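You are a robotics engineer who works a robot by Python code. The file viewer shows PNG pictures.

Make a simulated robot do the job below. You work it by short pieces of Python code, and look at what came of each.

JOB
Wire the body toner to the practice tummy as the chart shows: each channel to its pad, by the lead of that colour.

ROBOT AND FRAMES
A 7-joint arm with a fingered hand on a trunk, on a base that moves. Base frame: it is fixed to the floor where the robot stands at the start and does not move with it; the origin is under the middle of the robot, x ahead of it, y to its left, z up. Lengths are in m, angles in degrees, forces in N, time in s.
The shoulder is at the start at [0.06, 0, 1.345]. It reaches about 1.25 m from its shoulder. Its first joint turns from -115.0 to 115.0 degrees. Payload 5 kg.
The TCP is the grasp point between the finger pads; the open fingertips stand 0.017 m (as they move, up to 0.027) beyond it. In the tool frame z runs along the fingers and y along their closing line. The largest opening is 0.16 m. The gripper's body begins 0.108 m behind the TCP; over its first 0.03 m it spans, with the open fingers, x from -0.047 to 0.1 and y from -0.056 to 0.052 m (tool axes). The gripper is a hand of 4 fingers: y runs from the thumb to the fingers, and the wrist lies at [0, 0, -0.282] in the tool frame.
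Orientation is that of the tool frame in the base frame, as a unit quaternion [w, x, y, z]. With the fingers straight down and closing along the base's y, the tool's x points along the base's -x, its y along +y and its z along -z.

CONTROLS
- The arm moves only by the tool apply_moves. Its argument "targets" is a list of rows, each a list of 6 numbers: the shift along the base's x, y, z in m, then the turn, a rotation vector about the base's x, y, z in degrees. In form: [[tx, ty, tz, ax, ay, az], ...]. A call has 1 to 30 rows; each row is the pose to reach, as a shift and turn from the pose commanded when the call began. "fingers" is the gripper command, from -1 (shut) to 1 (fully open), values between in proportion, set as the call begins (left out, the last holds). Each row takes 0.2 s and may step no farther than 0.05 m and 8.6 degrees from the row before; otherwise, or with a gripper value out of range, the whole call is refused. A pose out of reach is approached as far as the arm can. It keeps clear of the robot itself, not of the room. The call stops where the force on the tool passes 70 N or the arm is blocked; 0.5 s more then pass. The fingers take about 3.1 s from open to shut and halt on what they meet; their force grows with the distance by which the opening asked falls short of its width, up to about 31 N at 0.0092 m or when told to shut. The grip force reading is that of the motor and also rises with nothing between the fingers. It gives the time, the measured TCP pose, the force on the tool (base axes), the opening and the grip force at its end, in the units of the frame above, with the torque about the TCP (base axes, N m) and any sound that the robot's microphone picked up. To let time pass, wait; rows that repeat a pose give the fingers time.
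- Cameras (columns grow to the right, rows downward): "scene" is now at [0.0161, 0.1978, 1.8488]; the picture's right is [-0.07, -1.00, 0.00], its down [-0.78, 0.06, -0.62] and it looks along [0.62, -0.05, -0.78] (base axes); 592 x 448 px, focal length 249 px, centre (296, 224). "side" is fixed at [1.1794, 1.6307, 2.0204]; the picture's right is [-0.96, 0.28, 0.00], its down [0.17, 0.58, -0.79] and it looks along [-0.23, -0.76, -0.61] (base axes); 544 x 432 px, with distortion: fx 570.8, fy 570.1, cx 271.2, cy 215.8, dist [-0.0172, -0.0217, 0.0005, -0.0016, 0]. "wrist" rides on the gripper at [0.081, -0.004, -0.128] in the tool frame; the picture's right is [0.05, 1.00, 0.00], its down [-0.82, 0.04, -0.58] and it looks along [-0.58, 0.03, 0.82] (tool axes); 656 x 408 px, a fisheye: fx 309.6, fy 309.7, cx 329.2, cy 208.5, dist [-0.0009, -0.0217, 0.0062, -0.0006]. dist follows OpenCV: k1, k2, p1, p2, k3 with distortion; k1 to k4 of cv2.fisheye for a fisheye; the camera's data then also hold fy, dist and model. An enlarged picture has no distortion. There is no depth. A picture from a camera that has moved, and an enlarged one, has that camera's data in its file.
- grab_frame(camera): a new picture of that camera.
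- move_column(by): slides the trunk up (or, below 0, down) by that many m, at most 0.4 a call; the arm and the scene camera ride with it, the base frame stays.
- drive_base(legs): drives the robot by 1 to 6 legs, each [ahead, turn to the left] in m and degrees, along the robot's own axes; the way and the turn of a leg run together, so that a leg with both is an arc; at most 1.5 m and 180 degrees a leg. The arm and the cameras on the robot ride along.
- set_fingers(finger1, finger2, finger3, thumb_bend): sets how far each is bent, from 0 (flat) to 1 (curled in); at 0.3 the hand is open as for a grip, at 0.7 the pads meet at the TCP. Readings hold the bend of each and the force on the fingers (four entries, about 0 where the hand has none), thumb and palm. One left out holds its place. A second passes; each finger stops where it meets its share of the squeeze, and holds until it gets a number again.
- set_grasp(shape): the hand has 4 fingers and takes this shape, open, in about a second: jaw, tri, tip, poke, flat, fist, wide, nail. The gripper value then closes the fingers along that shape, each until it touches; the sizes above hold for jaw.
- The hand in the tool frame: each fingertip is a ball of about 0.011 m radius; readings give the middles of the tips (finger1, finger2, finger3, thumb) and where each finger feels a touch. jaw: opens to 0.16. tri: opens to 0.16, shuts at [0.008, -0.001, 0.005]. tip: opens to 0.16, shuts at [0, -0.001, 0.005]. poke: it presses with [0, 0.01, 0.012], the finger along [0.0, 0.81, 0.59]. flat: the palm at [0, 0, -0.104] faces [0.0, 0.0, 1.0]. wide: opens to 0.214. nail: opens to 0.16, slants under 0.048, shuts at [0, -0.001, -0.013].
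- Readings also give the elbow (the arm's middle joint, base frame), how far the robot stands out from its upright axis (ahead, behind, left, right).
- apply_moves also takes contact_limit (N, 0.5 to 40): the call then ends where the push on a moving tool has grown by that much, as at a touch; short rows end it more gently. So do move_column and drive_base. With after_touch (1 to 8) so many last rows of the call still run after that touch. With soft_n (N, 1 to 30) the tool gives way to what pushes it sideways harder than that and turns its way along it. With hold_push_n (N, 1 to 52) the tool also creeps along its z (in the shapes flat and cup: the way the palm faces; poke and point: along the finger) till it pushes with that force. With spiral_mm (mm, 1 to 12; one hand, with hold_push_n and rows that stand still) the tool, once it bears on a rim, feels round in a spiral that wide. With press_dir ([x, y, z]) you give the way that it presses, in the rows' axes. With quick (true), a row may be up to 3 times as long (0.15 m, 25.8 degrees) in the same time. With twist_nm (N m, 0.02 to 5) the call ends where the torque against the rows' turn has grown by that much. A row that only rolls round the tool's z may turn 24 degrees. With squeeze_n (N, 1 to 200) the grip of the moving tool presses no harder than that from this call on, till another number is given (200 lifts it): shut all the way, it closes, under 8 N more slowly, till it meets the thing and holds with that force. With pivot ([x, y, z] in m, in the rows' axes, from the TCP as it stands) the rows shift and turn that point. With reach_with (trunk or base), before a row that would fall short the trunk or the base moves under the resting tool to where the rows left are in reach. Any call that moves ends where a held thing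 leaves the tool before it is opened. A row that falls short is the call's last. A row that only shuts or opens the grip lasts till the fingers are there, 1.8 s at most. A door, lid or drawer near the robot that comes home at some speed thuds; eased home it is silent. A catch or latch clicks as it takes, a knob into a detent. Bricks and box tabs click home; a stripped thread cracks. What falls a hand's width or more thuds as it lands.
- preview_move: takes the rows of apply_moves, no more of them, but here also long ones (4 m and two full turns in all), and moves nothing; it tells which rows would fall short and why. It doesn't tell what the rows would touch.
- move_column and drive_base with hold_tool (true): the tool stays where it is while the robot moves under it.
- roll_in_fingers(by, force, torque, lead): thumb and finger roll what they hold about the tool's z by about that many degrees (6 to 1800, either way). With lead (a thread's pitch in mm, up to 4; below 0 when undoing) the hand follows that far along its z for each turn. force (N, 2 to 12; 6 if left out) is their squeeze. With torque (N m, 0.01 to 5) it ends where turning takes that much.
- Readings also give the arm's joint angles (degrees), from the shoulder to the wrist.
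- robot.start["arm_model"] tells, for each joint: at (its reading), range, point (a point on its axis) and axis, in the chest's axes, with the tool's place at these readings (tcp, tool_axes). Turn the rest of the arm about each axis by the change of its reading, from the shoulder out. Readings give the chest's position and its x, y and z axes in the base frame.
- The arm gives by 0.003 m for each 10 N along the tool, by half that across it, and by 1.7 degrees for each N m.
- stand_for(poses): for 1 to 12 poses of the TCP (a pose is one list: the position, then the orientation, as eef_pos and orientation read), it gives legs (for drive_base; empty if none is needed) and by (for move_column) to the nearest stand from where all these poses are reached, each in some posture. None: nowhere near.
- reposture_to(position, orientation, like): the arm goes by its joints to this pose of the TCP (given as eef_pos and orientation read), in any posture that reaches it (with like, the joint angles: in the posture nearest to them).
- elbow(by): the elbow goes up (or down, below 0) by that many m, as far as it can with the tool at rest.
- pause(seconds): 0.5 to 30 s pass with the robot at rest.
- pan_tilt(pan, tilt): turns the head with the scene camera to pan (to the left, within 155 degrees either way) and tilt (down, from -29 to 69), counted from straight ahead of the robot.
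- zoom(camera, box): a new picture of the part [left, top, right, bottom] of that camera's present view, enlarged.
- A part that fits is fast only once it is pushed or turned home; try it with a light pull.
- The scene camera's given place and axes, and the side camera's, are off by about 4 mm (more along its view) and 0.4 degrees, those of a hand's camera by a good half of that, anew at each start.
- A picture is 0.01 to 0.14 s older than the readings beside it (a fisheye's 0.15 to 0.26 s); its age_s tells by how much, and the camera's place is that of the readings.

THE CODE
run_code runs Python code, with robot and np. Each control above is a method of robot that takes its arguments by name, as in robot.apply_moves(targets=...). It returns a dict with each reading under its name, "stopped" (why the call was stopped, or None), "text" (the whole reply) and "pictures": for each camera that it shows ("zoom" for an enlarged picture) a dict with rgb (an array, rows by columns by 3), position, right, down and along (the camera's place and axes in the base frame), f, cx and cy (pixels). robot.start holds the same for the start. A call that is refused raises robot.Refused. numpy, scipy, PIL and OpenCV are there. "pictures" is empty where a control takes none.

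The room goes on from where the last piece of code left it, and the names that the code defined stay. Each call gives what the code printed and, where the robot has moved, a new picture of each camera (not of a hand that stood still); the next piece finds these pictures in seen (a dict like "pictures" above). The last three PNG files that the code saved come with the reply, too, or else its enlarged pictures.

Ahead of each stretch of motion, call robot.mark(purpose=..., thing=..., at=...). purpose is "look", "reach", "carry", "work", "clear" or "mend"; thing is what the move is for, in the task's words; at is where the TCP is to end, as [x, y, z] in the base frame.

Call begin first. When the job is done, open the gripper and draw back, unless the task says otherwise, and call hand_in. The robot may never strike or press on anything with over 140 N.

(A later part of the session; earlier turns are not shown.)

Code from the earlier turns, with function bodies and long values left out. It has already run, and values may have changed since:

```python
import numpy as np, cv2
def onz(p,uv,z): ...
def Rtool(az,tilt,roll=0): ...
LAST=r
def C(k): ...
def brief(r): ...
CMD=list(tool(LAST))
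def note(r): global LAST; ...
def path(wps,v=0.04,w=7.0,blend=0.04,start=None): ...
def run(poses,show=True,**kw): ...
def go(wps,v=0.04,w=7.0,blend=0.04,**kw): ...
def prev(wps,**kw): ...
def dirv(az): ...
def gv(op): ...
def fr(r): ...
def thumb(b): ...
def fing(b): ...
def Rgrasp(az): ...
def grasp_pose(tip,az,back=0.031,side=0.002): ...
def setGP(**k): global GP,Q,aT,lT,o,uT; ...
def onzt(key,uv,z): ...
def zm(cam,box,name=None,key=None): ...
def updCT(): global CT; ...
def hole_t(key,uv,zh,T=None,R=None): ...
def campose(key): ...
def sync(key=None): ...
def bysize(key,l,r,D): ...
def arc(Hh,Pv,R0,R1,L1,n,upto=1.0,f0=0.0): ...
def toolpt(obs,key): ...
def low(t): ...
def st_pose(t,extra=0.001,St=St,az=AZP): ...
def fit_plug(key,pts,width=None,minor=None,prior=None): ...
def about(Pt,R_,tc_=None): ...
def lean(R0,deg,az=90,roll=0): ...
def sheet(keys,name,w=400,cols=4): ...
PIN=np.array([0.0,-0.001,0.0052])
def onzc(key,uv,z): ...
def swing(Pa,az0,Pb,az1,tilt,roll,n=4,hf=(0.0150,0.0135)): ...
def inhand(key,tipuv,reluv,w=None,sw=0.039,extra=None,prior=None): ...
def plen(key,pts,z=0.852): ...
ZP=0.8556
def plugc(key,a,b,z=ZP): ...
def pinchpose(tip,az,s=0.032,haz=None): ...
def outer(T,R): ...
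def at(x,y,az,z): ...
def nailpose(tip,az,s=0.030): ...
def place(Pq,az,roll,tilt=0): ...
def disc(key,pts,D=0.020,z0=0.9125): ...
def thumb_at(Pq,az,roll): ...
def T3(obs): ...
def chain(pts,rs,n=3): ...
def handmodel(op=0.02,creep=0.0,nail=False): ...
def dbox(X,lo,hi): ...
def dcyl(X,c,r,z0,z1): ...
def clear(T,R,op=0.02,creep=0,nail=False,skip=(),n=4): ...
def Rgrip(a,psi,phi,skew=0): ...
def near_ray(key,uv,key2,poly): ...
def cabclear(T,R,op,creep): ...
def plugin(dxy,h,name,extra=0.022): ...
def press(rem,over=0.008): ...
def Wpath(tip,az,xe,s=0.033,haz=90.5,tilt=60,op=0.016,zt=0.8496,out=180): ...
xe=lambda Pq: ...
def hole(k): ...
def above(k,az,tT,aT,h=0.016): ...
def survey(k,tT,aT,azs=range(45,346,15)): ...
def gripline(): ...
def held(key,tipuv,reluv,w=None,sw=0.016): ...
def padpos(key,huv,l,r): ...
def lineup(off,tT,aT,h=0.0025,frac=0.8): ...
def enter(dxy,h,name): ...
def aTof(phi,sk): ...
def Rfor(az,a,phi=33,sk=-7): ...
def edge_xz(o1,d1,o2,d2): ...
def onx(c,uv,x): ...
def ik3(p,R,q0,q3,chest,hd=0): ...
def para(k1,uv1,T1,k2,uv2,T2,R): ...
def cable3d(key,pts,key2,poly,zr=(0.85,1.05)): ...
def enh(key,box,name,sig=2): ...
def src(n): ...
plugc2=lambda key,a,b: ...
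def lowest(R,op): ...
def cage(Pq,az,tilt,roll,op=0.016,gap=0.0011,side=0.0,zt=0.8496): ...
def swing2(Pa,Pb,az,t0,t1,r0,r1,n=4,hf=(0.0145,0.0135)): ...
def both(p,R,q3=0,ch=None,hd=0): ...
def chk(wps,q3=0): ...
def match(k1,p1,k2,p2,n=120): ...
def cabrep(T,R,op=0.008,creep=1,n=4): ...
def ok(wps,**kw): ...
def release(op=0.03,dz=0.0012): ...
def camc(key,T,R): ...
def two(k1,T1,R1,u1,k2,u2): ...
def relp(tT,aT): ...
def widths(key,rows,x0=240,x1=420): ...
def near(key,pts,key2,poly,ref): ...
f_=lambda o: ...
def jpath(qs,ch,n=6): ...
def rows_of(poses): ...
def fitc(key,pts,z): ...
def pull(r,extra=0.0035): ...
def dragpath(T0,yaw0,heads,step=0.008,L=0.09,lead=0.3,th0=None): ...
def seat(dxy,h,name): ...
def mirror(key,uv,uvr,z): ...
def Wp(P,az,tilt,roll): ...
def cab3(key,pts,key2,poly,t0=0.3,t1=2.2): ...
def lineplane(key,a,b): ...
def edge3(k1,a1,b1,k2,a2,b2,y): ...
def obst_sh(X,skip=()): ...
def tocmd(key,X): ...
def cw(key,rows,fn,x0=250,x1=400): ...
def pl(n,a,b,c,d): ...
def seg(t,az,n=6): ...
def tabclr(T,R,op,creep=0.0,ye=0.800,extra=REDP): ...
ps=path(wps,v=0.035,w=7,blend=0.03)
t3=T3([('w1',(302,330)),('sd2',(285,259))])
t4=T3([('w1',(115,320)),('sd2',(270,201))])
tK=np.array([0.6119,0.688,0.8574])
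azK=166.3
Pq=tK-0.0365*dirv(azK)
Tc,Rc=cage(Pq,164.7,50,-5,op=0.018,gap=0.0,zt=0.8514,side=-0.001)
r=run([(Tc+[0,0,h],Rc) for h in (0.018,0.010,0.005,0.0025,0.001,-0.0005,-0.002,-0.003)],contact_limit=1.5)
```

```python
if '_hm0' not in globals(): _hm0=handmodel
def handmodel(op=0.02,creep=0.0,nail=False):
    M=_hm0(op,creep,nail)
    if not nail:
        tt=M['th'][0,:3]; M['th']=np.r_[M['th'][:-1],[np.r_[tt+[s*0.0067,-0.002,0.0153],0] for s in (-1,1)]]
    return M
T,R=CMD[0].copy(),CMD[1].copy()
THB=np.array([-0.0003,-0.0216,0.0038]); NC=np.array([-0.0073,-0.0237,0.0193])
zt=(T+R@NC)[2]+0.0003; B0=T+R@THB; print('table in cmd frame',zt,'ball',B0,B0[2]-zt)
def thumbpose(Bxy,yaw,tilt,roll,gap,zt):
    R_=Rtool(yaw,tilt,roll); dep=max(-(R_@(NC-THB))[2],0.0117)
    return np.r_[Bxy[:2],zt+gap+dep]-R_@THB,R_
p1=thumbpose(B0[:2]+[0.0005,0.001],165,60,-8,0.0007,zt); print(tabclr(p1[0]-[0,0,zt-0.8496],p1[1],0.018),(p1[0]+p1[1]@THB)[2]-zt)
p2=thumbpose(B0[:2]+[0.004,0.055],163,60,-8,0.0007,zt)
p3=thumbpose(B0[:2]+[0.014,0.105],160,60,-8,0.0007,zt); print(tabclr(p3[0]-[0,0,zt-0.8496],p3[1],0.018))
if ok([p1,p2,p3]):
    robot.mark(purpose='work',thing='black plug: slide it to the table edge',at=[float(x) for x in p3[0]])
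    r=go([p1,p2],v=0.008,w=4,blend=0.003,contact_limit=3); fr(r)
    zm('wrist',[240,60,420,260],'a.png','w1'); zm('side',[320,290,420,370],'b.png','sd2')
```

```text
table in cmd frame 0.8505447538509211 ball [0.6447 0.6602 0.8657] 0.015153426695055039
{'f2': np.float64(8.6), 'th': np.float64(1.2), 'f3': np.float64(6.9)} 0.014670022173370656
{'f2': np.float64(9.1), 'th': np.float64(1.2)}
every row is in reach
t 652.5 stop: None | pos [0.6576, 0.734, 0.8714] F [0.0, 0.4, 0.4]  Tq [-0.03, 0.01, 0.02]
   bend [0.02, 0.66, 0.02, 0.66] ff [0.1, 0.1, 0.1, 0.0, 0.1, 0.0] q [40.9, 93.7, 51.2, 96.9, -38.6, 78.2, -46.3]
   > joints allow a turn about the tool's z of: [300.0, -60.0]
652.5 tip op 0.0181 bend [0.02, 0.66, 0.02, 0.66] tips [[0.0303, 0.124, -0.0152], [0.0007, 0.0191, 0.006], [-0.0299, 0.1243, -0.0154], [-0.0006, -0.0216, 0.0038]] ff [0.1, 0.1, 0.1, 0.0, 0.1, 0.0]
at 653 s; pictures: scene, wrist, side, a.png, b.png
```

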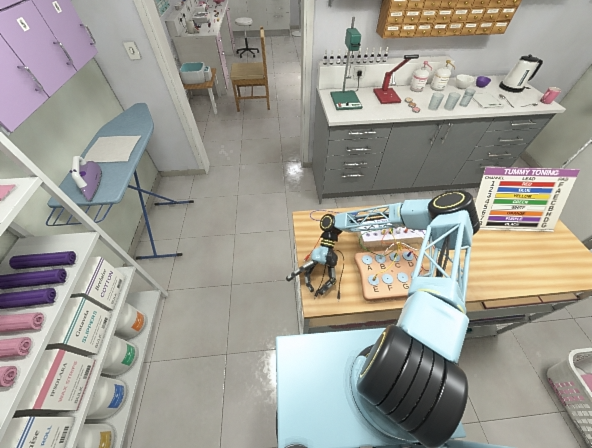

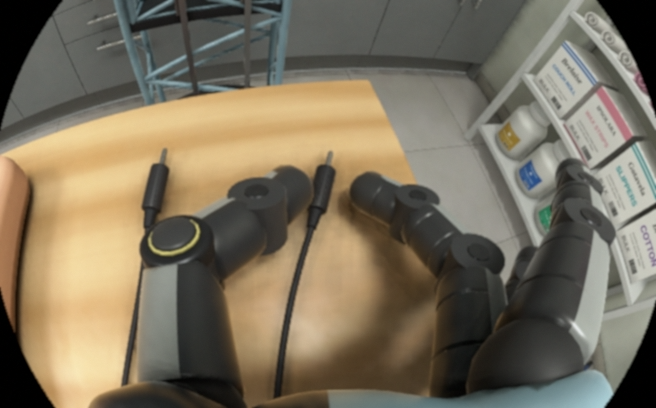

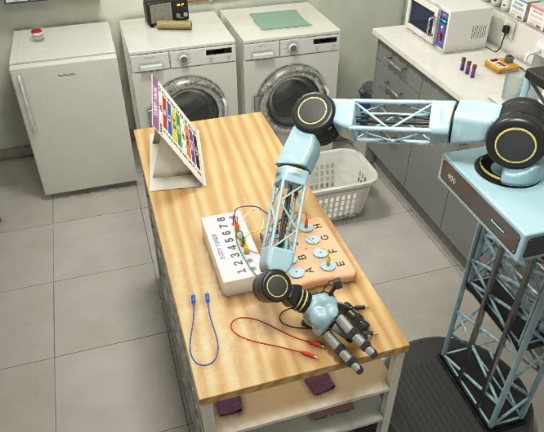

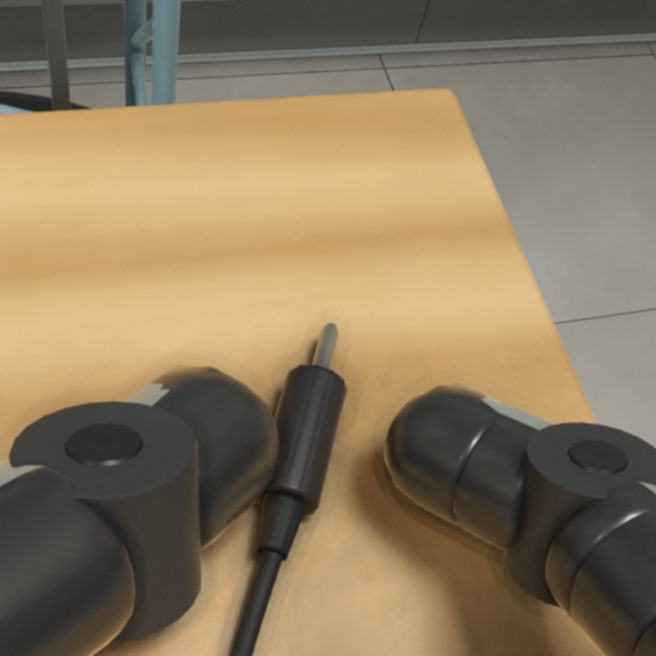

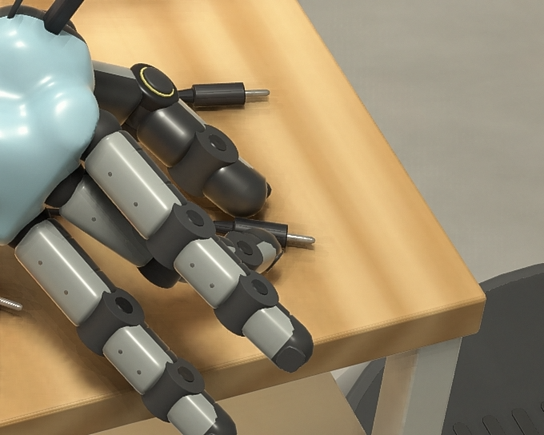

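```python
T,R=CMD[0].copy(),CMD[1].copy()
t3=T3([('w1',(331,323)),('sd2',(315,243))]); tc=tocmd('w1',t3); print('cmd',tc)
t,az=plugc('w1',(331,323),(272,553),zt+0.006)
B=T+R@THB; print('thumb s',(t-B)@dirv(az),'lat',(B-t)@dirv(az-90),B)
for uv in ((453,92),(520,245),(595,420)): print(onzc('w1',uv,zt))
print(LAST['elbow'],LAST['joint angles'])
```

```text
[0.6217 0.7478 0.856 ] [0.0006 0.0006]
cmd [0.6234 0.747  0.8556]
tip [0.6232 0.7467 0.8565] az 152.5 len 0.0499
thumb s 0.037211550076297686 lat -0.016152486900780003 [0.6487 0.7152 0.8652]
[0.5592 0.7968 0.8505]
[0.6053 0.7975 0.8505]
[0.6504 0.7978 0.8505]
[0.6712, 0.3562, 1.2977] [40.9, 93.7, 51.2, 96.9, -38.6, 78.2, -46.3]
at 653 s; pictures: none, as the robot has not moved
```

```python
p3=thumbpose(np.array([0.6585,0.7725]),154,57,-6,0.0007,zt); print(tabclr(p3[0]-[0,0,zt-0.8496],p3[1],0.018,ye=0.798))
r=go([p3],v=0.008,w=4,blend=0.003,contact_limit=3); fr(r)
zm('wrist',[240,60,420,260],'a.png','w1'); zm('side',[320,305,420,385],'b.png','sd2'); zm('scene',[280,250,350,310],'c.png','sc4')
```

```text
{'f2': np.float64(11.3), 'th': np.float64(1.2)}
t 655.3 stop: None | pos [0.6708, 0.7911, 0.8693] F [0.6, 0.2, 1.0]  Tq [0.01, 0.02, 0.02]
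   bend [0.02, 0.66, 0.02, 0.66] ff [0.1, 0.0, 0.0, 0.0, 0.1, 0.0] q [39.5, 93.5, 52.4, 99.1, -36.8, 69.1, -37.8]
   > joints allow a turn about the tool's z of: [290.0, -60.0]
655.3 tip op 0.0181 bend [0.02, 0.66, 0.02, 0.66] tips [[0.0303, 0.124, -0.0152], [0.0007, 0.0191, 0.006], [-0.0299, 0.1243, -0.0154], [-0.0006, -0.0216, 0.0038]] ff [0.1, 0.0, 0.0, 0.0, 0.1, 0.0]
at 655 s; pictures: scene, wrist, side, a.png, b.png, c.png
```

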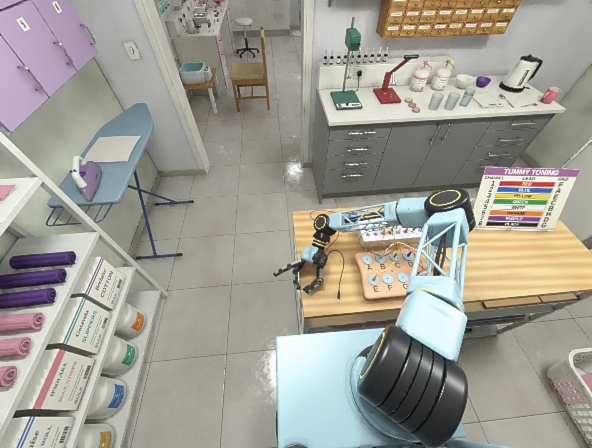

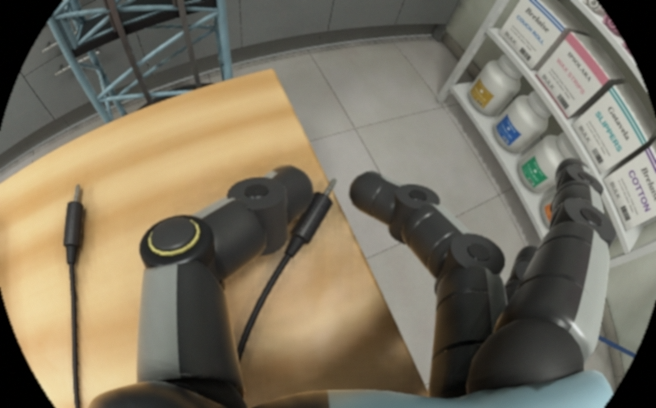

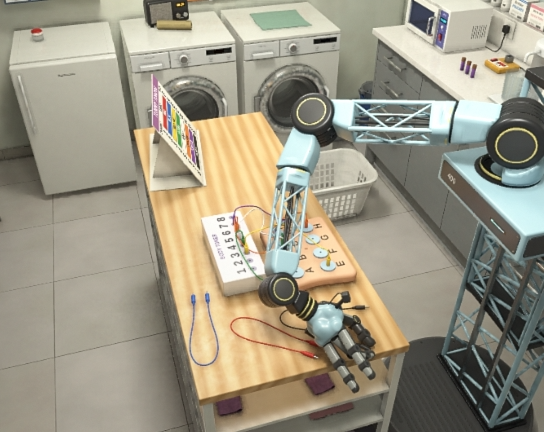

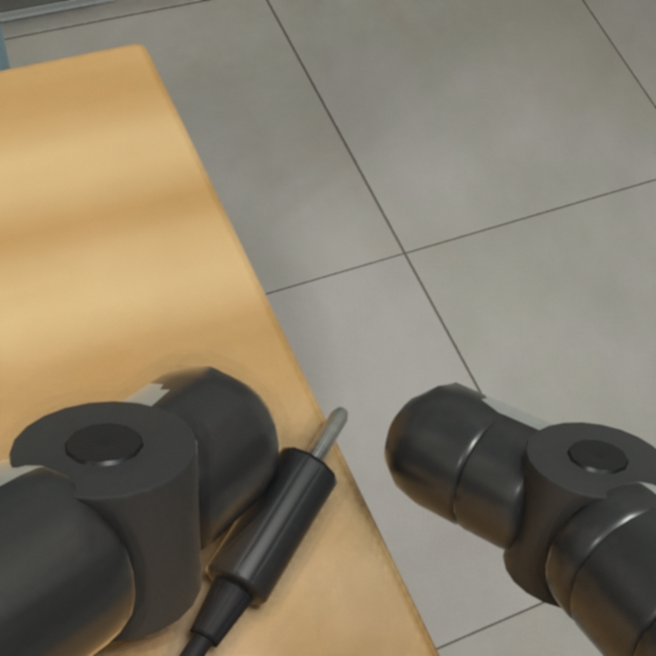

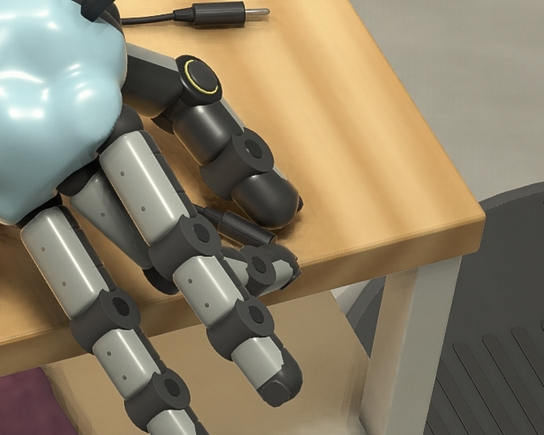

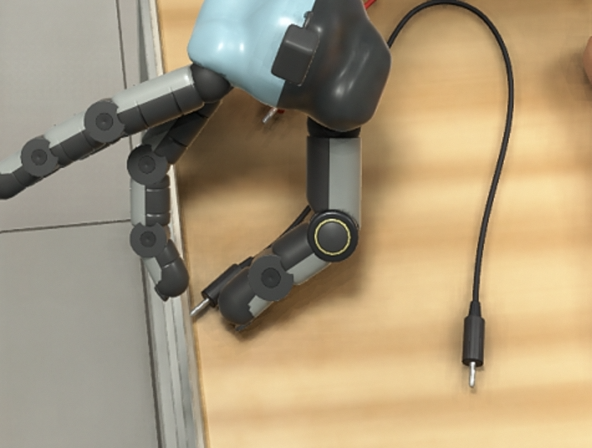

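```python
T,R=CMD[0].copy(),CMD[1].copy()
t,az=plugc('w1',(344,409),(203,640),zt+0.006)
B=T+R@THB; print('thumb s',(t-B)@dirv(az),'lat',(B-t)@dirv(az-90),B)
for uv in ((143,47),(268,295),(438,654)): print(onzc('w1',uv,zt))
t3=T3([('w1',(344,409)),('sc4',(191,315))]); print(tocmd('w1',t3))
print([np.round(onz(C('sc4'),uv,0.8516)[:2],3) for uv in [(305,210),(392,40),(410,12),(450,3),(495,35),(511,110),(490,200),(476,300)]])
for az_ in (125,135):
  for yaw in (125,135,145):
    for tilt in (35,42,50):
        dep=max(-(Rtool(yaw,tilt,26)@(NC-THB))[2],0.0117); roll=np.degrees(np.arcsin((dep+0.0005-0.006)/0.0175))
        R_=Rtool(yaw,tilt,roll); Pq=np.array([0.690,0.7975,0.8556]); T_=Pq-R_@PIN
        if az_==125: print(yaw,tilt,'roll %.0f'%roll,'shut',{k:float(v) for k,v in tabclr(T_,R_,0.011,0.3,ye=0.798).items()})
```

```text
tip [0.6575 0.801  0.8565] az 127.3 len 0.0504
thumb s 0.02328057282197254 lat -0.01651571552179093 [0.6585 0.7725 0.8657]
[0.5584 0.7982 0.8505]
[0.6266 0.7994 0.8505]
[0.705  0.7988 0.8505]
[0.6575 0.8012 0.8575] [0.0009 0.0009]
[0.6574 0.8    0.8571]
[array([0.718, 0.727]), array([0.829, 0.657]), array([0.848, 0.642]), array([0.853, 0.615]), array([0.827, 0.592]), array([0.773, 0.592]), array([0.715, 0.617]), array([0.654, 0.637])]
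125 35 roll 29 shut {'f2': -2.8, 'th': 2.0, 'f3': -15.0, 'f3*': 4.6}
125 42 roll 28 shut {'f2': -4.0, 'th': 1.7, 'f3': -19.7, 'f3*': -3.7}
125 50 roll 25 shut {'f2': -5.9, 'th': 1.2, 'f3': -24.2, 'f3*': -9.5}
135 35 roll 29 shut {'f2': -0.8, 'th': 2.0, 'f3': 4.0}
135 42 roll 28 shut {'f2': -0.6, 'th': 1.7, 'f3': -4.2, 'f3*': 10.2}
135 50 roll 25 shut {'f2': -0.3, 'th': 1.2, 'f3': -10.7, 'f3*': -1.7}
145 35 roll 29 shut {'f2': 0.8, 'th': 2.0}
145 42 roll 28 shut {'f2': 1.1, 'th': 1.7, 'f3': 10.0}
145 50 roll 25 shut {'f2': 1.5, 'th': 1.2, 'f3': 1.2, 'f3*': 13.0}
at 655 s; pictures: none, as the robot has not moved
```

```python
for k in ('G',8):
  for phi in (32,40,48):
    a_=aTof(phi,0); t_=PIN+0.033*a_; row=[]
    for az_ in range(0,360,15):
        p,R_=above(k,az_,t_,a_,-0.014)
        c0=[c for c in clear(p,R_,0.008,creep=1,n=6) if not (c[1] in('th','f2') and c[2] in ('toner','pads','tummy'))][0]
        c1=[c for c in clear(p,R_,0.008,creep=0,n=6) if not (c[1] in('th','f2') and c[2] in ('toner','pads','tummy'))][0]
        if max(c0[0],c1[0])>-3: row.append('%d:%.0f/%.0f(%s %s)'%(az_,c0[0],c1[0],c0[1],c0[2]))
    print(k,phi,' '.join(row))
```

```text
G 32 0:-4/6(f1 tummy) 15:-4/8(f1 tummy) 45:-9/-3(f1 pads) 60:-15/1(f1 plugC) 75:-15/6(f1 plugC) 120:-4/7(f1 pads) 180:-4/1(f1 tummy) 195:-4/-0(f1 tummy) 225:-1/-1(th plugH) 240:8/8(th plugH) 255:18/18(th plugH) 270:19/28(f1 tummy) 285:9/26(f1 tummy) 300:-3/16(f1 tummy) 315:-4/4(f1 tummy) 330:-4/-2(f1 tummy) 345:-4/-2(f1 tummy)
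G 40 0:-7/9(f1 tummy) 15:-7/-2(f1 tummy) 45:-12/-2(f1 pads) 60:-16/-2(f1 plugC) 75:-16/5(f1 plugC) 120:-7/4(f1 tummy) 135:-7/0(f1 tummy) 180:-7/-2(f1 tummy) 195:-7/0(f1 tummy) 240:2/2(th plugH) 255:14/14(th plugH) 270:18/25(f1 tummy) 285:9/24(f1 tummy) 300:-5/10(f1 tummy) 315:-7/-2(f1 tummy) 345:-7/-1(f1 tummy)
G 48 0:-10/3(f1 tummy) 45:-15/-2(f1 pads) 60:-16/-1(f1 plugC) 120:-10/-0(f1 tummy) 180:-10/-2(f1 tummy) 195:-10/2(f1 tummy) 255:10/10(th plugH) 270:17/22(f1 tummy) 285:8/20(f1 tummy) 300:-5/6(f1 tummy) 345:-10/-0(f1 tummy)
8 32 75:-6/3(f1 toner) 90:-9/11(f1 toner) 105:-9/13(f1 toner) 120:-9/5(f1 toner) 195:-8/-1(f3 plug5) 210:6/6(f2 plug7) 225:10/10(f2 plug7) 240:14/14(f2 plug7) 255:18/18(f2 plug7) 270:22/22(f2 plug7) 285:17/17(th plug7) 300:12/12(th plug7) 315:9/9(th plug7) 330:7/7(th plug7) 345:1/1(th plug7)
8 40 75:-8/1(f1 toner) 90:-11/-3(f1 toner) 105:-12/11(f1 toner) 120:-12/3(f1 toner) 195:-8/1(f3 plug5) 210:6/6(f2 plug7) 225:9/9(f2 plug7) 240:13/13(f2 plug7) 255:18/18(f2 plug7) 270:22/22(f2 plug7) 285:16/16(th plug7) 300:11/11(th plug7) 315:8/8(th plug7) 330:7/7(th plug7) 345:2/2(th plug7)
8 48 0:-3/-3(th plug7) 75:-9/-1(f1 toner) 105:-16/8(f1 toner) 120:-16/-2(f1 toner) 195:-6/2(f3 plug5) 210:6/6(f2 plug7) 225:6/9(f1 tummy) 240:12/12(f1 tummy) 255:17/17(f2 plug7) 270:22/22(f2 plug7) 285:16/16(th plug7) 300:10/10(th plug7) 315:7/7(th plug7) 330:7/7(th plug7) 345:3/3(th plug7)
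at 655 s; pictures: none, as the robot has not moved
```

```python
Bs=t[:2]-0.0435*dirv(az)[:2]-0.0188*dirv(az-90)[:2]; Bm=t[:2]-0.026*dirv(az)[:2]-0.0192*dirv(az-90)[:2]
Be=Bs+0.021*dirv(74)[:2]
q1=thumbpose(Bm,155,58,-5,0.0007,zt); q2=thumbpose(Bs,157,60,-4,0.0006,zt); q3=thumbpose(Be,157,60,0,0.0006,zt)
for p,R_ in (q1,q2,q3): print(np.round(p,4),{k:float(v) for k,v in tabclr(p-[0,0,zt-0.8496],R_,0.018,ye=0.799).items()})
if ok([q1,q2,q3]):
    robot.mark(purpose='work',thing='black plug: slide it to the table edge',at=[float(x) for x in q3[0]])
    r=go([q1,q2,q3],v=0.006,w=4,blend=0.002,contact_limit=3); fr(r)
    zm('wrist',[240,60,420,260],'a.png','w1'); zm('side',[320,305,420,385],'b.png','sd2'); zm('scene',[280,250,350,310],'c.png','sc4')
```

```text
[0.6698 0.7867 0.8697] {'f2': 8.4, 'th': 1.2}
[0.6802 0.7735 0.8687] {'f2': 5.6, 'th': 1.1}
[0.6861 0.7939 0.8671] {'f2': 9.3, 'th': 1.1}
every row is in reach
t 657.7 stop: None | pos [0.6859, 0.7937, 0.8675] F [0.6, 0.2, -1.2]  Tq [-0.04, -0.01, 0.02]
   bend [0.02, 0.66, 0.02, 0.66] ff [0.0, 0.0, 0.0, 0.0, 0.0, 0.0] q [34.3, 94.0, 51.8, 92.9, -34.6, 76.0, -35.6]
   > joints allow a turn about the tool's z of: [290.0, -60.0]
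657.7 tip op 0.0181 bend [0.02, 0.66, 0.02, 0.66] tips [[0.0303, 0.124, -0.0152], [0.0007, 0.0191, 0.006], [-0.0299, 0.1243, -0.0154], [-0.0006, -0.0216, 0.0038]] ff [0.0, 0.0, 0.0, 0.0, 0.0, 0.0]
at 658 s; pictures: scene, wrist, side, a.png, b.png, c.png
```

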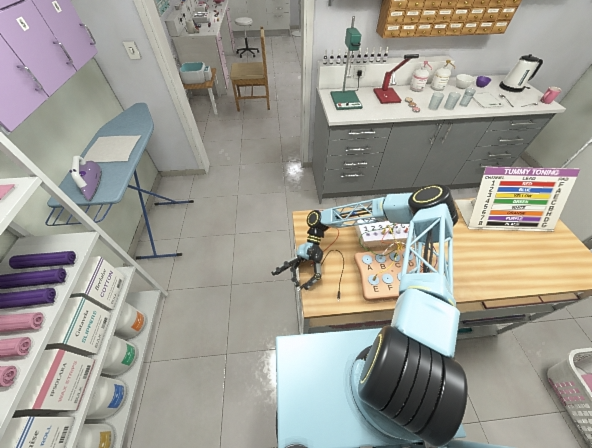

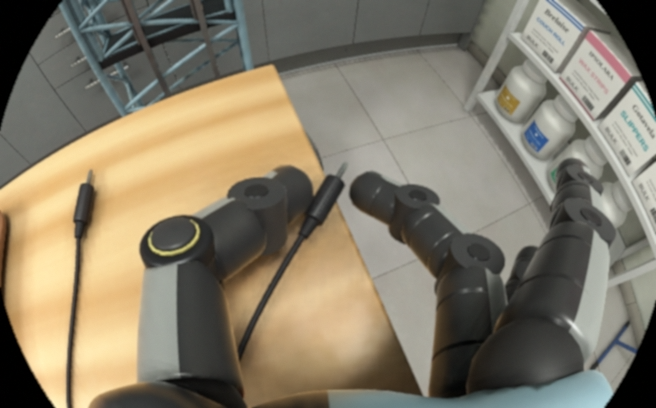

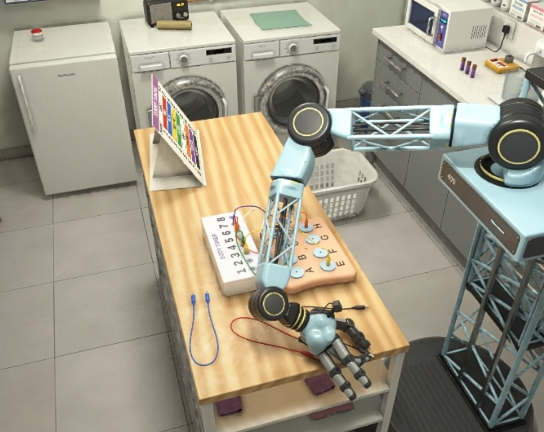

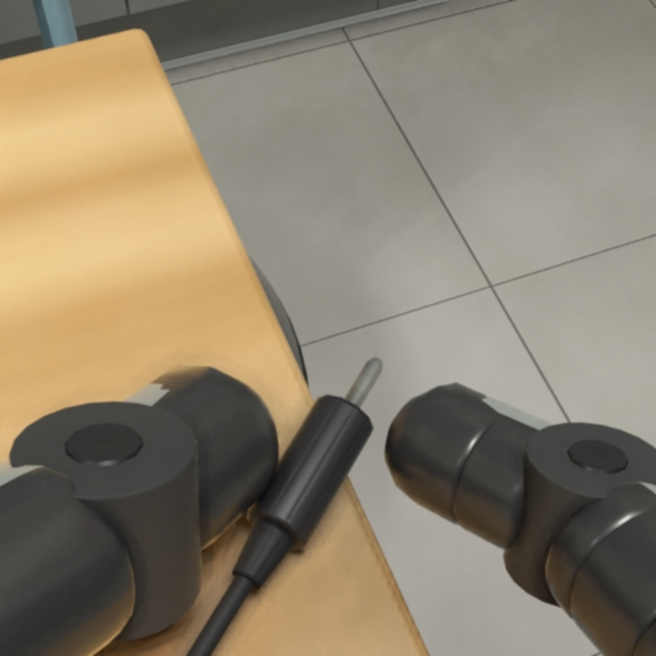

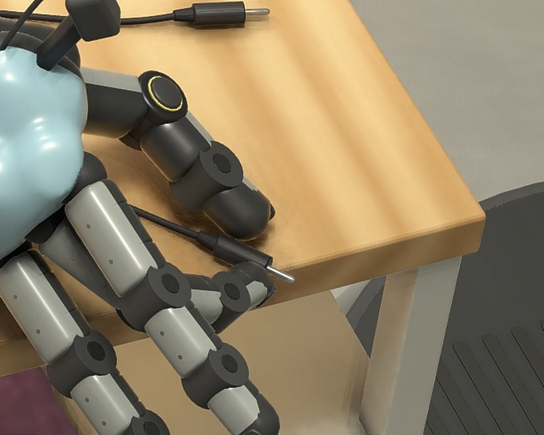

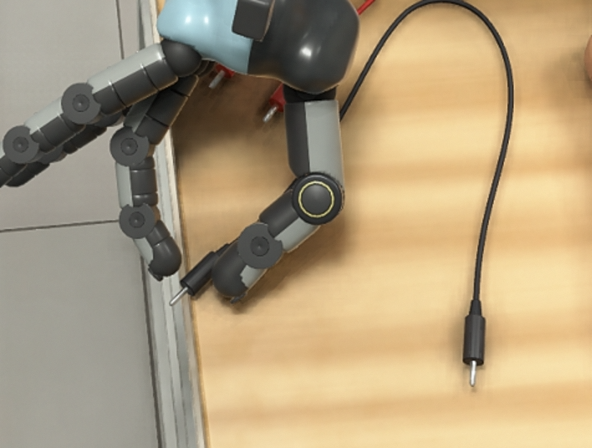

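```python
T,R=CMD[0].copy(),CMD[1].copy()
t,az=plugc('w1',(378,359),(246,579),zt+0.006)
B=T+R@THB; print('thumb s',(t-B)@dirv(az),'lat',(B-t)@dirv(az-90),B)
for uv in ((145,32),(250,260),(428,654)): print(onzc('w1',uv,zt))
t3=T3([('w1',(378,359)),('sd2',(295,281))]); print(tocmd('w1',t3)); r3=T3([('w1',(246,579)),('sd2',(198,238))]); print(tocmd('w1',r3))
print('s33',t-0.033*dirv(az))
print(onz(C('sc4'),(265,121),ZP),onz(C('sc4'),(210,87),ZP))
def wpose(Pq,yaw,tilt,gap=0.0005):
    roll=24
    for _ in range(3):
        dep=max(-(Rtool(yaw,tilt,roll)@(NC-THB))[2],0.0117); roll=np.degrees(np.arcsin((dep+gap-0.006)/0.0175))
    R_=Rtool(yaw,tilt,roll); return np.array(Pq)-R_@PIN,R_,roll
for e in (0.795,0.7975,0.800):
  for yaw in (138,143,148,153):
    for tilt in (46,50,55):
        T_,R_,roll=wpose([0.690,e,0.8556],yaw,tilt)
        print(e,yaw,tilt,'roll %.0f'%roll,{k:float(v) for k,v in tabclr(T_,R_,0.011,0.15,ye=0.799).items() if k!='th'})
```

```text
tip [0.6648 0.8122 0.8565] az 130.8 len 0.0498
thumb s 0.0345237807671811 lat -0.016648302827460305 [0.6747 0.7752 0.865 ]
[0.5595 0.7979 0.8505]
[0.6303 0.7988 0.8505]
[0.7187 0.7993 0.8505]
[0.6629 0.8122 0.8562] [0.0001 0.0001]
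[0.6639 0.8127 0.8552]
[0.6955 0.7743 0.8547] [0.0001 0.0001]
[0.6964 0.7748 0.8537]
s33 [0.6863 0.7872 0.8565]
[0.7759 0.744  0.8556] [0.802  0.7748 0.8556]
0.795 138 46 roll 27 {'f2': -3.4, 'f3': -7.5, 'f3*': 6.9}
0.795 138 50 roll 25 {'f2': -3.2, 'f3': -11.3, 'f3*': 0.9, 'palm*': 14.1}
0.795 138 55 roll 24 {'f2': -3.1, 'f3': -15.8, 'f3*': -5.9, 'palm*': 7.1}
0.795 143 46 roll 27 {'f2': -2.6, 'f3': -1.0}
0.795 143 50 roll 25 {'f2': -2.4, 'f3': -5.7, 'f3*': 8.5, 'palm*': 14.9}
0.795 143 55 roll 24 {'f2': -2.2, 'f3': -10.4, 'f3*': -0.3, 'palm*': 6.4}
0.795 148 46 roll 27 {'f2': -1.9, 'f3': 8.2}
0.795 148 50 roll 25 {'f2': -1.7, 'f3': 3.2}
0.795 148 55 roll 24 {'f2': -1.5, 'f3': -3.4, 'f3*': 6.7, 'palm*': 9.0}
0.795 153 46 roll 27 {'f2': -1.3, 'f3': 14.7}
0.795 153 50 roll 25 {'f2': -1.1, 'f3': 8.6}
0.795 153 55 roll 24 {'f2': -0.8, 'f3': 1.3, 'palm*': 14.0}
0.7975 138 46 roll 27 {'f2': -0.9, 'f3': -6.5, 'f3*': 9.0}
0.7975 138 50 roll 25 {'f2': -0.7, 'f3': -11.2, 'f3*': 3.1, 'palm*': 14.1}
0.7975 138 55 roll 24 {'f2': -0.6, 'f3': -15.8, 'f3*': -3.6, 'palm*': 6.8}
0.7975 143 46 roll 27 {'f2': -0.1, 'f3': 1.2}
0.7975 143 50 roll 25 {'f2': 0.1, 'f3': -3.4, 'f3*': 9.9}
0.7975 143 55 roll 24 {'f2': 0.3, 'f3': -7.9, 'f3*': 1.0, 'palm*': 6.6}
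0.7975 148 46 roll 27 {'f2': 0.6, 'f3': 10.0}
0.7975 148 50 roll 25 {'f2': 0.8, 'f3': 4.1}
0.7975 148 55 roll 24 {'f2': 1.0, 'f3': -2.9, 'f3*': 8.6, 'palm*': 9.7}
0.7975 153 46 roll 27 {'f2': 1.2}
0.7975 153 50 roll 25 {'f2': 1.4, 'f3': 10.4}
0.7975 153 55 roll 24 {'f2': 1.7, 'f3': 3.1}
0.8 138 46 roll 27 {'f2': 1.6, 'f3': -5.0, 'f3*': 11.2}
0.8 138 50 roll 25 {'f2': 1.8, 'f3': -10.0, 'f3*': 5.3, 'palm*': 14.1}
0.8 138 55 roll 24 {'f2': 1.9, 'f3': -15.5, 'f3*': -2.5, 'palm*': 6.6}
0.8 143 46 roll 27 {'f2': 2.4, 'f3': 3.5}
0.8 143 50 roll 25 {'f2': 2.6, 'f3': -1.0, 'f3*': 11.5}
0.8 143 55 roll 24 {'f2': 2.8, 'f3': -5.4, 'f3*': 2.6, 'palm*': 7.1}
0.8 148 46 roll 27 {'f2': 3.1, 'f3': 11.3}
0.8 148 50 roll 25 {'f2': 3.3, 'f3': 5.4}
0.8 148 55 roll 24 {'f2': 3.5, 'f3': -1.9, 'f3*': 10.7, 'palm*': 10.6}
0.8 153 46 roll 27 {'f2': 3.7}
0.8 153 50 roll 25 {'f2': 3.9, 'f3': 12.3}
0.8 153 55 roll 24 {'f2': 4.2, 'f3': 5.1}
at 658 s; pictures: none, as the robot has not moved
```

```python
T,R=CMD[0].copy(),CMD[1].copy()
t=np.array([0.6644,0.8123,zt+0.006]); az=130.8
Rv=Rtool(137,0,0); Tv=t-0.054*dirv(az)-Rv@np.array([0,-0.001,0.005]); Tv[2]=zt+0.0195
Pn=Tv+Rv@PIN; P0=T+R@PIN
wps=[(T+[-0.001,-0.002,0.016],R),(Tv+[0,0,0.018],Rv),(Tv+[0,0,0.007],Rv)]
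ps=path(wps,v=0.012,w=7,blend=0.004)
for p,R_ in ps: print(np.round(p,3),{k:float(v) for k,v in tabclr(p-[0,0,zt-0.8496],R_,0.014,ye=0.799).items()})
DP=dragpath(Tv,137,[(0,160),(0.015,178),(0.068,176)],th0=131); print(DP[-1][0],DP[-1][2:])
prev(wps+[(p,R_) for p,R_,_,_ in DP])
```

```text
[0.686 0.793 0.872] {'f2': 11.2, 'th': 5.8}
[0.685 0.792 0.881] {'th': 14.8}
[0.686 0.79  0.884] {}
[0.688 0.788 0.884] {}
[0.69  0.786 0.885] {}
[0.692 0.784 0.885] {}
[0.693 0.781 0.886] {}
[0.695 0.779 0.886] {}
[0.697 0.777 0.887] {}
[0.698 0.775 0.887] {}
[0.7   0.773 0.888] {}
[0.7   0.772 0.882] {'f2': 11.7, 'th': 11.9}
[0.7   0.772 0.877] {'f2': 7.0, 'th': 7.2}
[0.6178 0.7786 0.87  ] (np.float64(163.37309671951436), np.float64(157.9140113563727))
every row is in reach
fingertips at the last pose, as now bent (base frame): [[0.624, 0.906, 0.885], [0.623, 0.797, 0.864], [0.682, 0.889, 0.884], [0.612, 0.758, 0.866]]
at 658 s; pictures: scene, wrist, side
```

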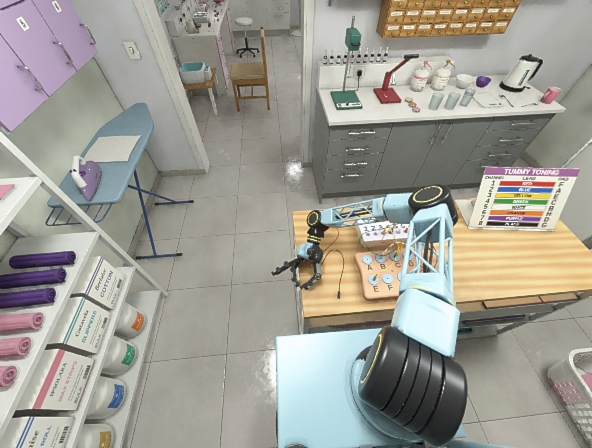

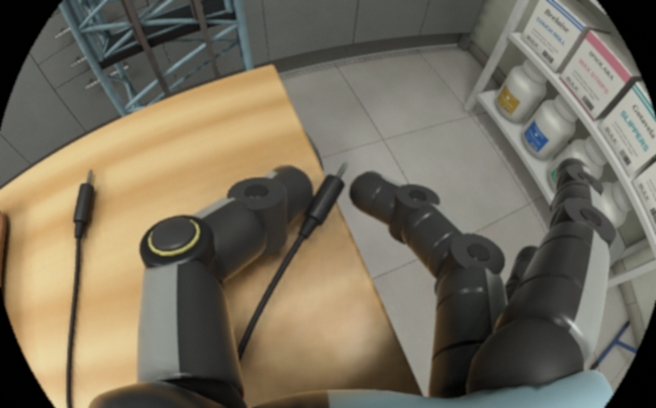

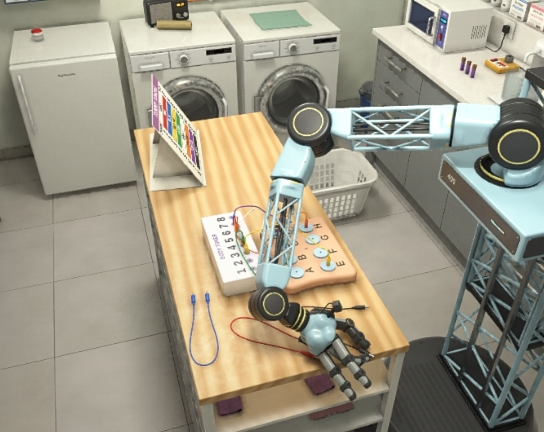

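```python
robot.mark(purpose='mend',thing='black plug: get behind it to draw it parallel to the edge',at=[float(x) for x in Tv])
r=run(ps[:3],show=False)
r=run(ps[3:],fingers=gv(0.010)); fr(r)
zm('wrist',[240,60,420,260],'a.png','w1'); zm('side',[320,305,420,385],'b.png','sd2')
```

```text
t 661.6 stop: None | pos [0.7007, 0.7732, 0.8779] F [0.4, 0.2, 0.1]  Tq [-0.02, 0.01, -0.01]
   bend [0.02, 0.68, 0.02, 0.67] ff [0.0, 0.1, 0.1, 0.0, 0.0, 0.0] q [9.9, 58.2, 26.9, 130.4, -102.8, 23.3, 61.4]
   > joints allow a turn about the tool's z of: [120.0, -300.0]
661.6 tip op 0.0111 bend [0.02, 0.68, 0.02, 0.67] tips [[0.0303, 0.124, -0.0152], [0.0002, 0.0165, 0.0059], [-0.0299, 0.1243, -0.0154], [-0.0005, -0.0183, 0.0036]] ff [0.0, 0.1, 0.1, 0.0, 0.0, 0.0]
at 662 s; pictures: scene, wrist, side, a.png, b.png
```

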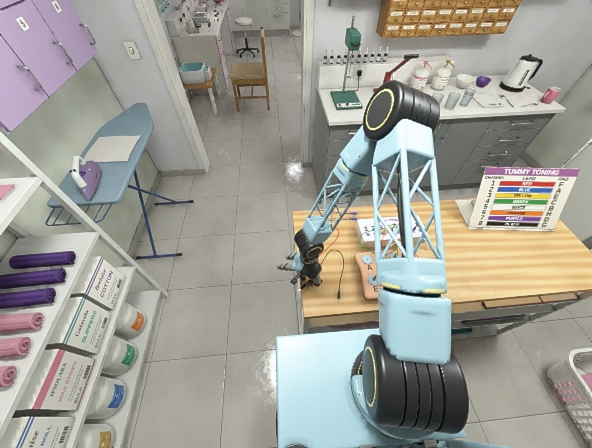

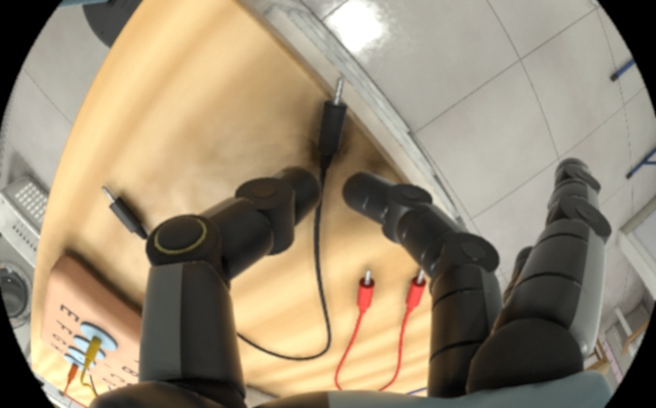

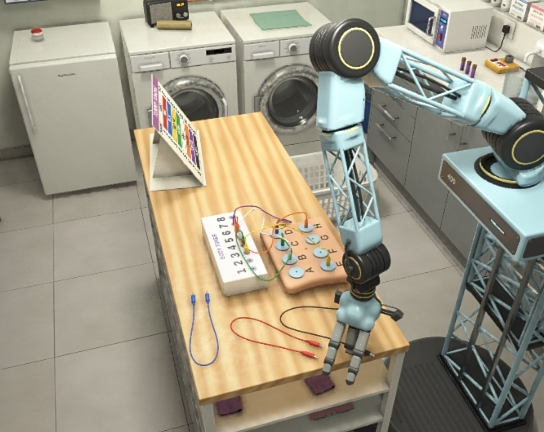

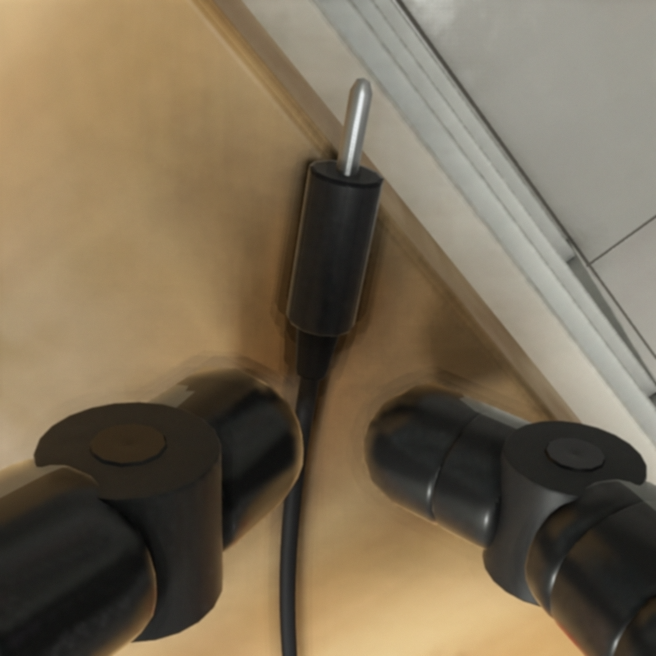

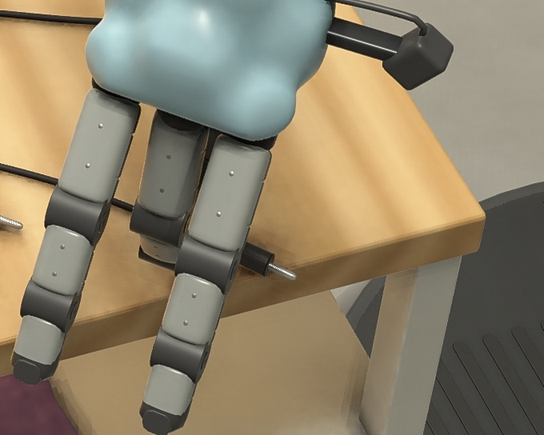

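```python
T,R=CMD[0].copy(),CMD[1].copy()
t3=T3([('w1',(363,79)),('sd2',(296,277))]); tc=tocmd('w1',t3); print(tc)
t,az=plugc('w1',(363,79),(310,376),tc[2]); zt2=tc[2]-0.006
Tv=t-0.053*dirv(az)-Rv@np.array([0,-0.001,0.005]); Tv[2]=zt2+0.0195; print(Tv-T)
r=run([(Tv+[0,0,h],Rv) for h in (0.005,0.003,0.0015,0.0,-0.0015,-0.003)],contact_limit=1.5); fr(r); print(CMD[0]-Tv)
if r['stopped']:
    r=note(robot.set_fingers(finger1=0.01,finger2=0.71,finger3=0.01,thumb_bend=0.695)); brief(r); fr(r)
zm('wrist',[240,60,420,260],'a.png','w1')
```

```text
[0.6616 0.8119 0.858 ] [0.0007 0.0007]
[0.6621 0.8101 0.8577]
tip [0.6616 0.8106 0.8577] az 130.4 len 0.0501
[-0.0037 -0.0012 -0.0059]
t 663.6 stop: stopped in row 6: the force on the tool changed by as much as was asked; the commanded pose now lies on the row's line, as far along as the tool got | pos [0.6967, 0.7706, 0.8686] F [-0.5, 0.3, 0.1]  Tq [-0.01, -0.02, -0.03]
   bend [0.02, 0.68, 0.02, 0.67] ff [0.1, 0.1, 0.0, 0.1, 0.4, 0.0] q [10.3, 59.5, 27.0, 130.4, -105.5, 24.1, 63.5]
   > touch: [-, -, -, [-0.0014, -0.0198, 0.0193]]
   > joints allow a turn about the tool's z of: [120.0, -300.0]
   > stopped in row 6: the force on the tool changed by as much as was asked; the commanded pose now lies on the row's line, as far along as the tool got
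663.6 tip op 0.0112 bend [0.02, 0.68, 0.02, 0.67] tips [[0.0303, 0.124, -0.0152], [0.0002, 0.0165, 0.0059], [-0.0299, 0.1243, -0.0154], [-0.0005, -0.0183, 0.0036]] ff [0.1, 0.1, 0.0, 0.1, 0.4, 0.0]
[ 0.0001 -0.0003 -0.0026]
t 664.9 stop: None | pos [0.6967, 0.7706, 0.8685] F [0.3, 0.0, 0.0] [-0.07, -0.29, 1.56] Tq [0.02, -0.03, -0.02]
   bend [0.01, 0.72, 0.01, 0.65] ff [0.1, 0.1, 0.0, 0.1, 0.0, 0.0] q [10.3, 59.5, 27.0, 130.4, -105.6, 24.1, 63.5]
664.9 fingers op 0.1338 bend [0.01, 0.72, 0.01, 0.65] tips [[0.0301, 0.1254, -0.0155], [0.0, 0.0058, 0.0039], [-0.0299, 0.1252, -0.0147], [-0.0007, -0.0193, 0.0033]] ff [0.1, 0.1, 0.0, 0.1, 0.0, 0.0]
at 665 s; pictures: scene, wrist, side, a.png
```

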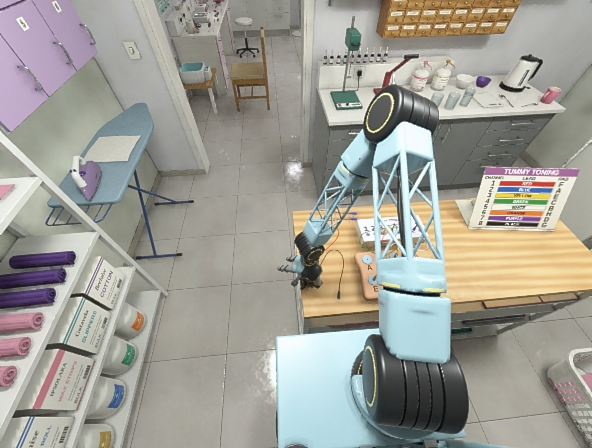

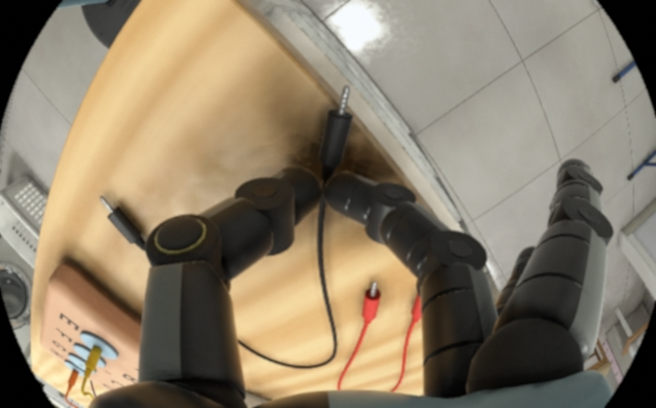

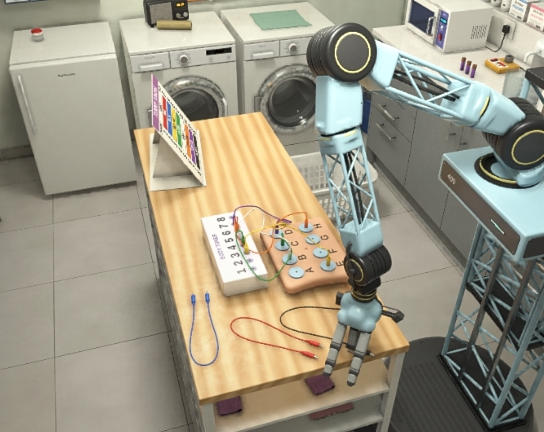

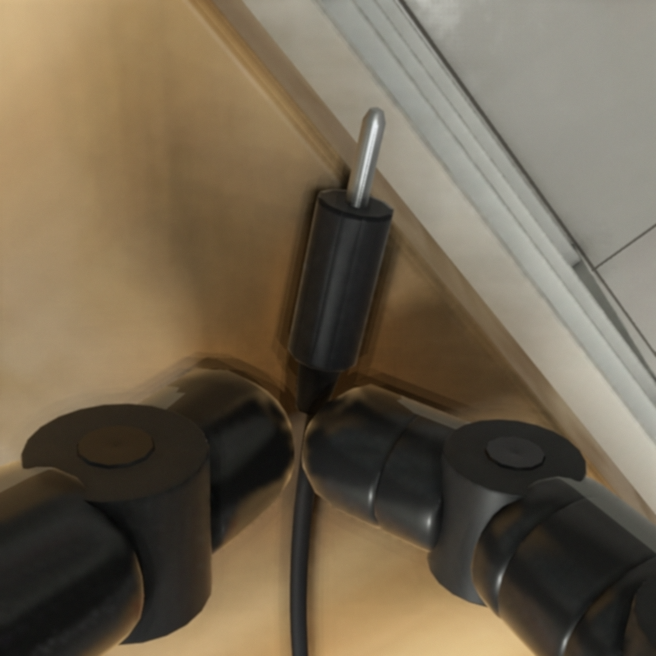

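```python
T,R=CMD[0].copy(),CMD[1].copy()
VC=np.array([0,-0.0067,0.004]); N0=T+R@VC; print(N0)
DP=dragpath(N0,137,[(0,150),(0.012,176),(0.068,174)],th0=131,step=0.007)
ps=[(p-R_@VC+[0,0,0.0002],R_) for p,R_,_,_ in DP]
robot.mark(purpose='work',thing='black plug: slide it along the table edge to get a grip',at=[float(x) for x in ps[-1][0]])
r=run(ps,contact_limit=5); fr(r)
zm('wrist',[240,40,420,240],'a.png','w1'); zm('side',[330,305,430,385],'b.png','sd2')
```

```text
[0.6921 0.7657 0.8646]
t 669.0 stop: None | pos [0.6148, 0.781, 0.8698] F [1.0, -0.2, -0.8]  Tq [0.01, -0.01, 0.0]
   bend [0.01, 0.71, 0.01, 0.69] ff [0.0, 0.2, 0.0, 0.1, 0.4, 0.1] q [9.5, 61.7, 29.0, 139.6, -123.3, 30.9, 60.5]
   > touch: [-, [0.0025, -0.0003, 0.0088], -, [0.0046, -0.0108, 0.0146]]
   > joints allow a turn about the tool's z of: [140.0, -280.0]
669.0 fingers op 0.1292 bend [0.01, 0.71, 0.01, 0.69] tips [[0.0301, 0.1254, -0.0155], [0.0001, 0.0089, 0.005], [-0.0299, 0.1252, -0.0147], [-0.0001, -0.0139, 0.0044]] ff [0.0, 0.2, 0.0, 0.1, 0.4, 0.1]
at 669 s; pictures: scene, wrist, side, a.png, b.png
```

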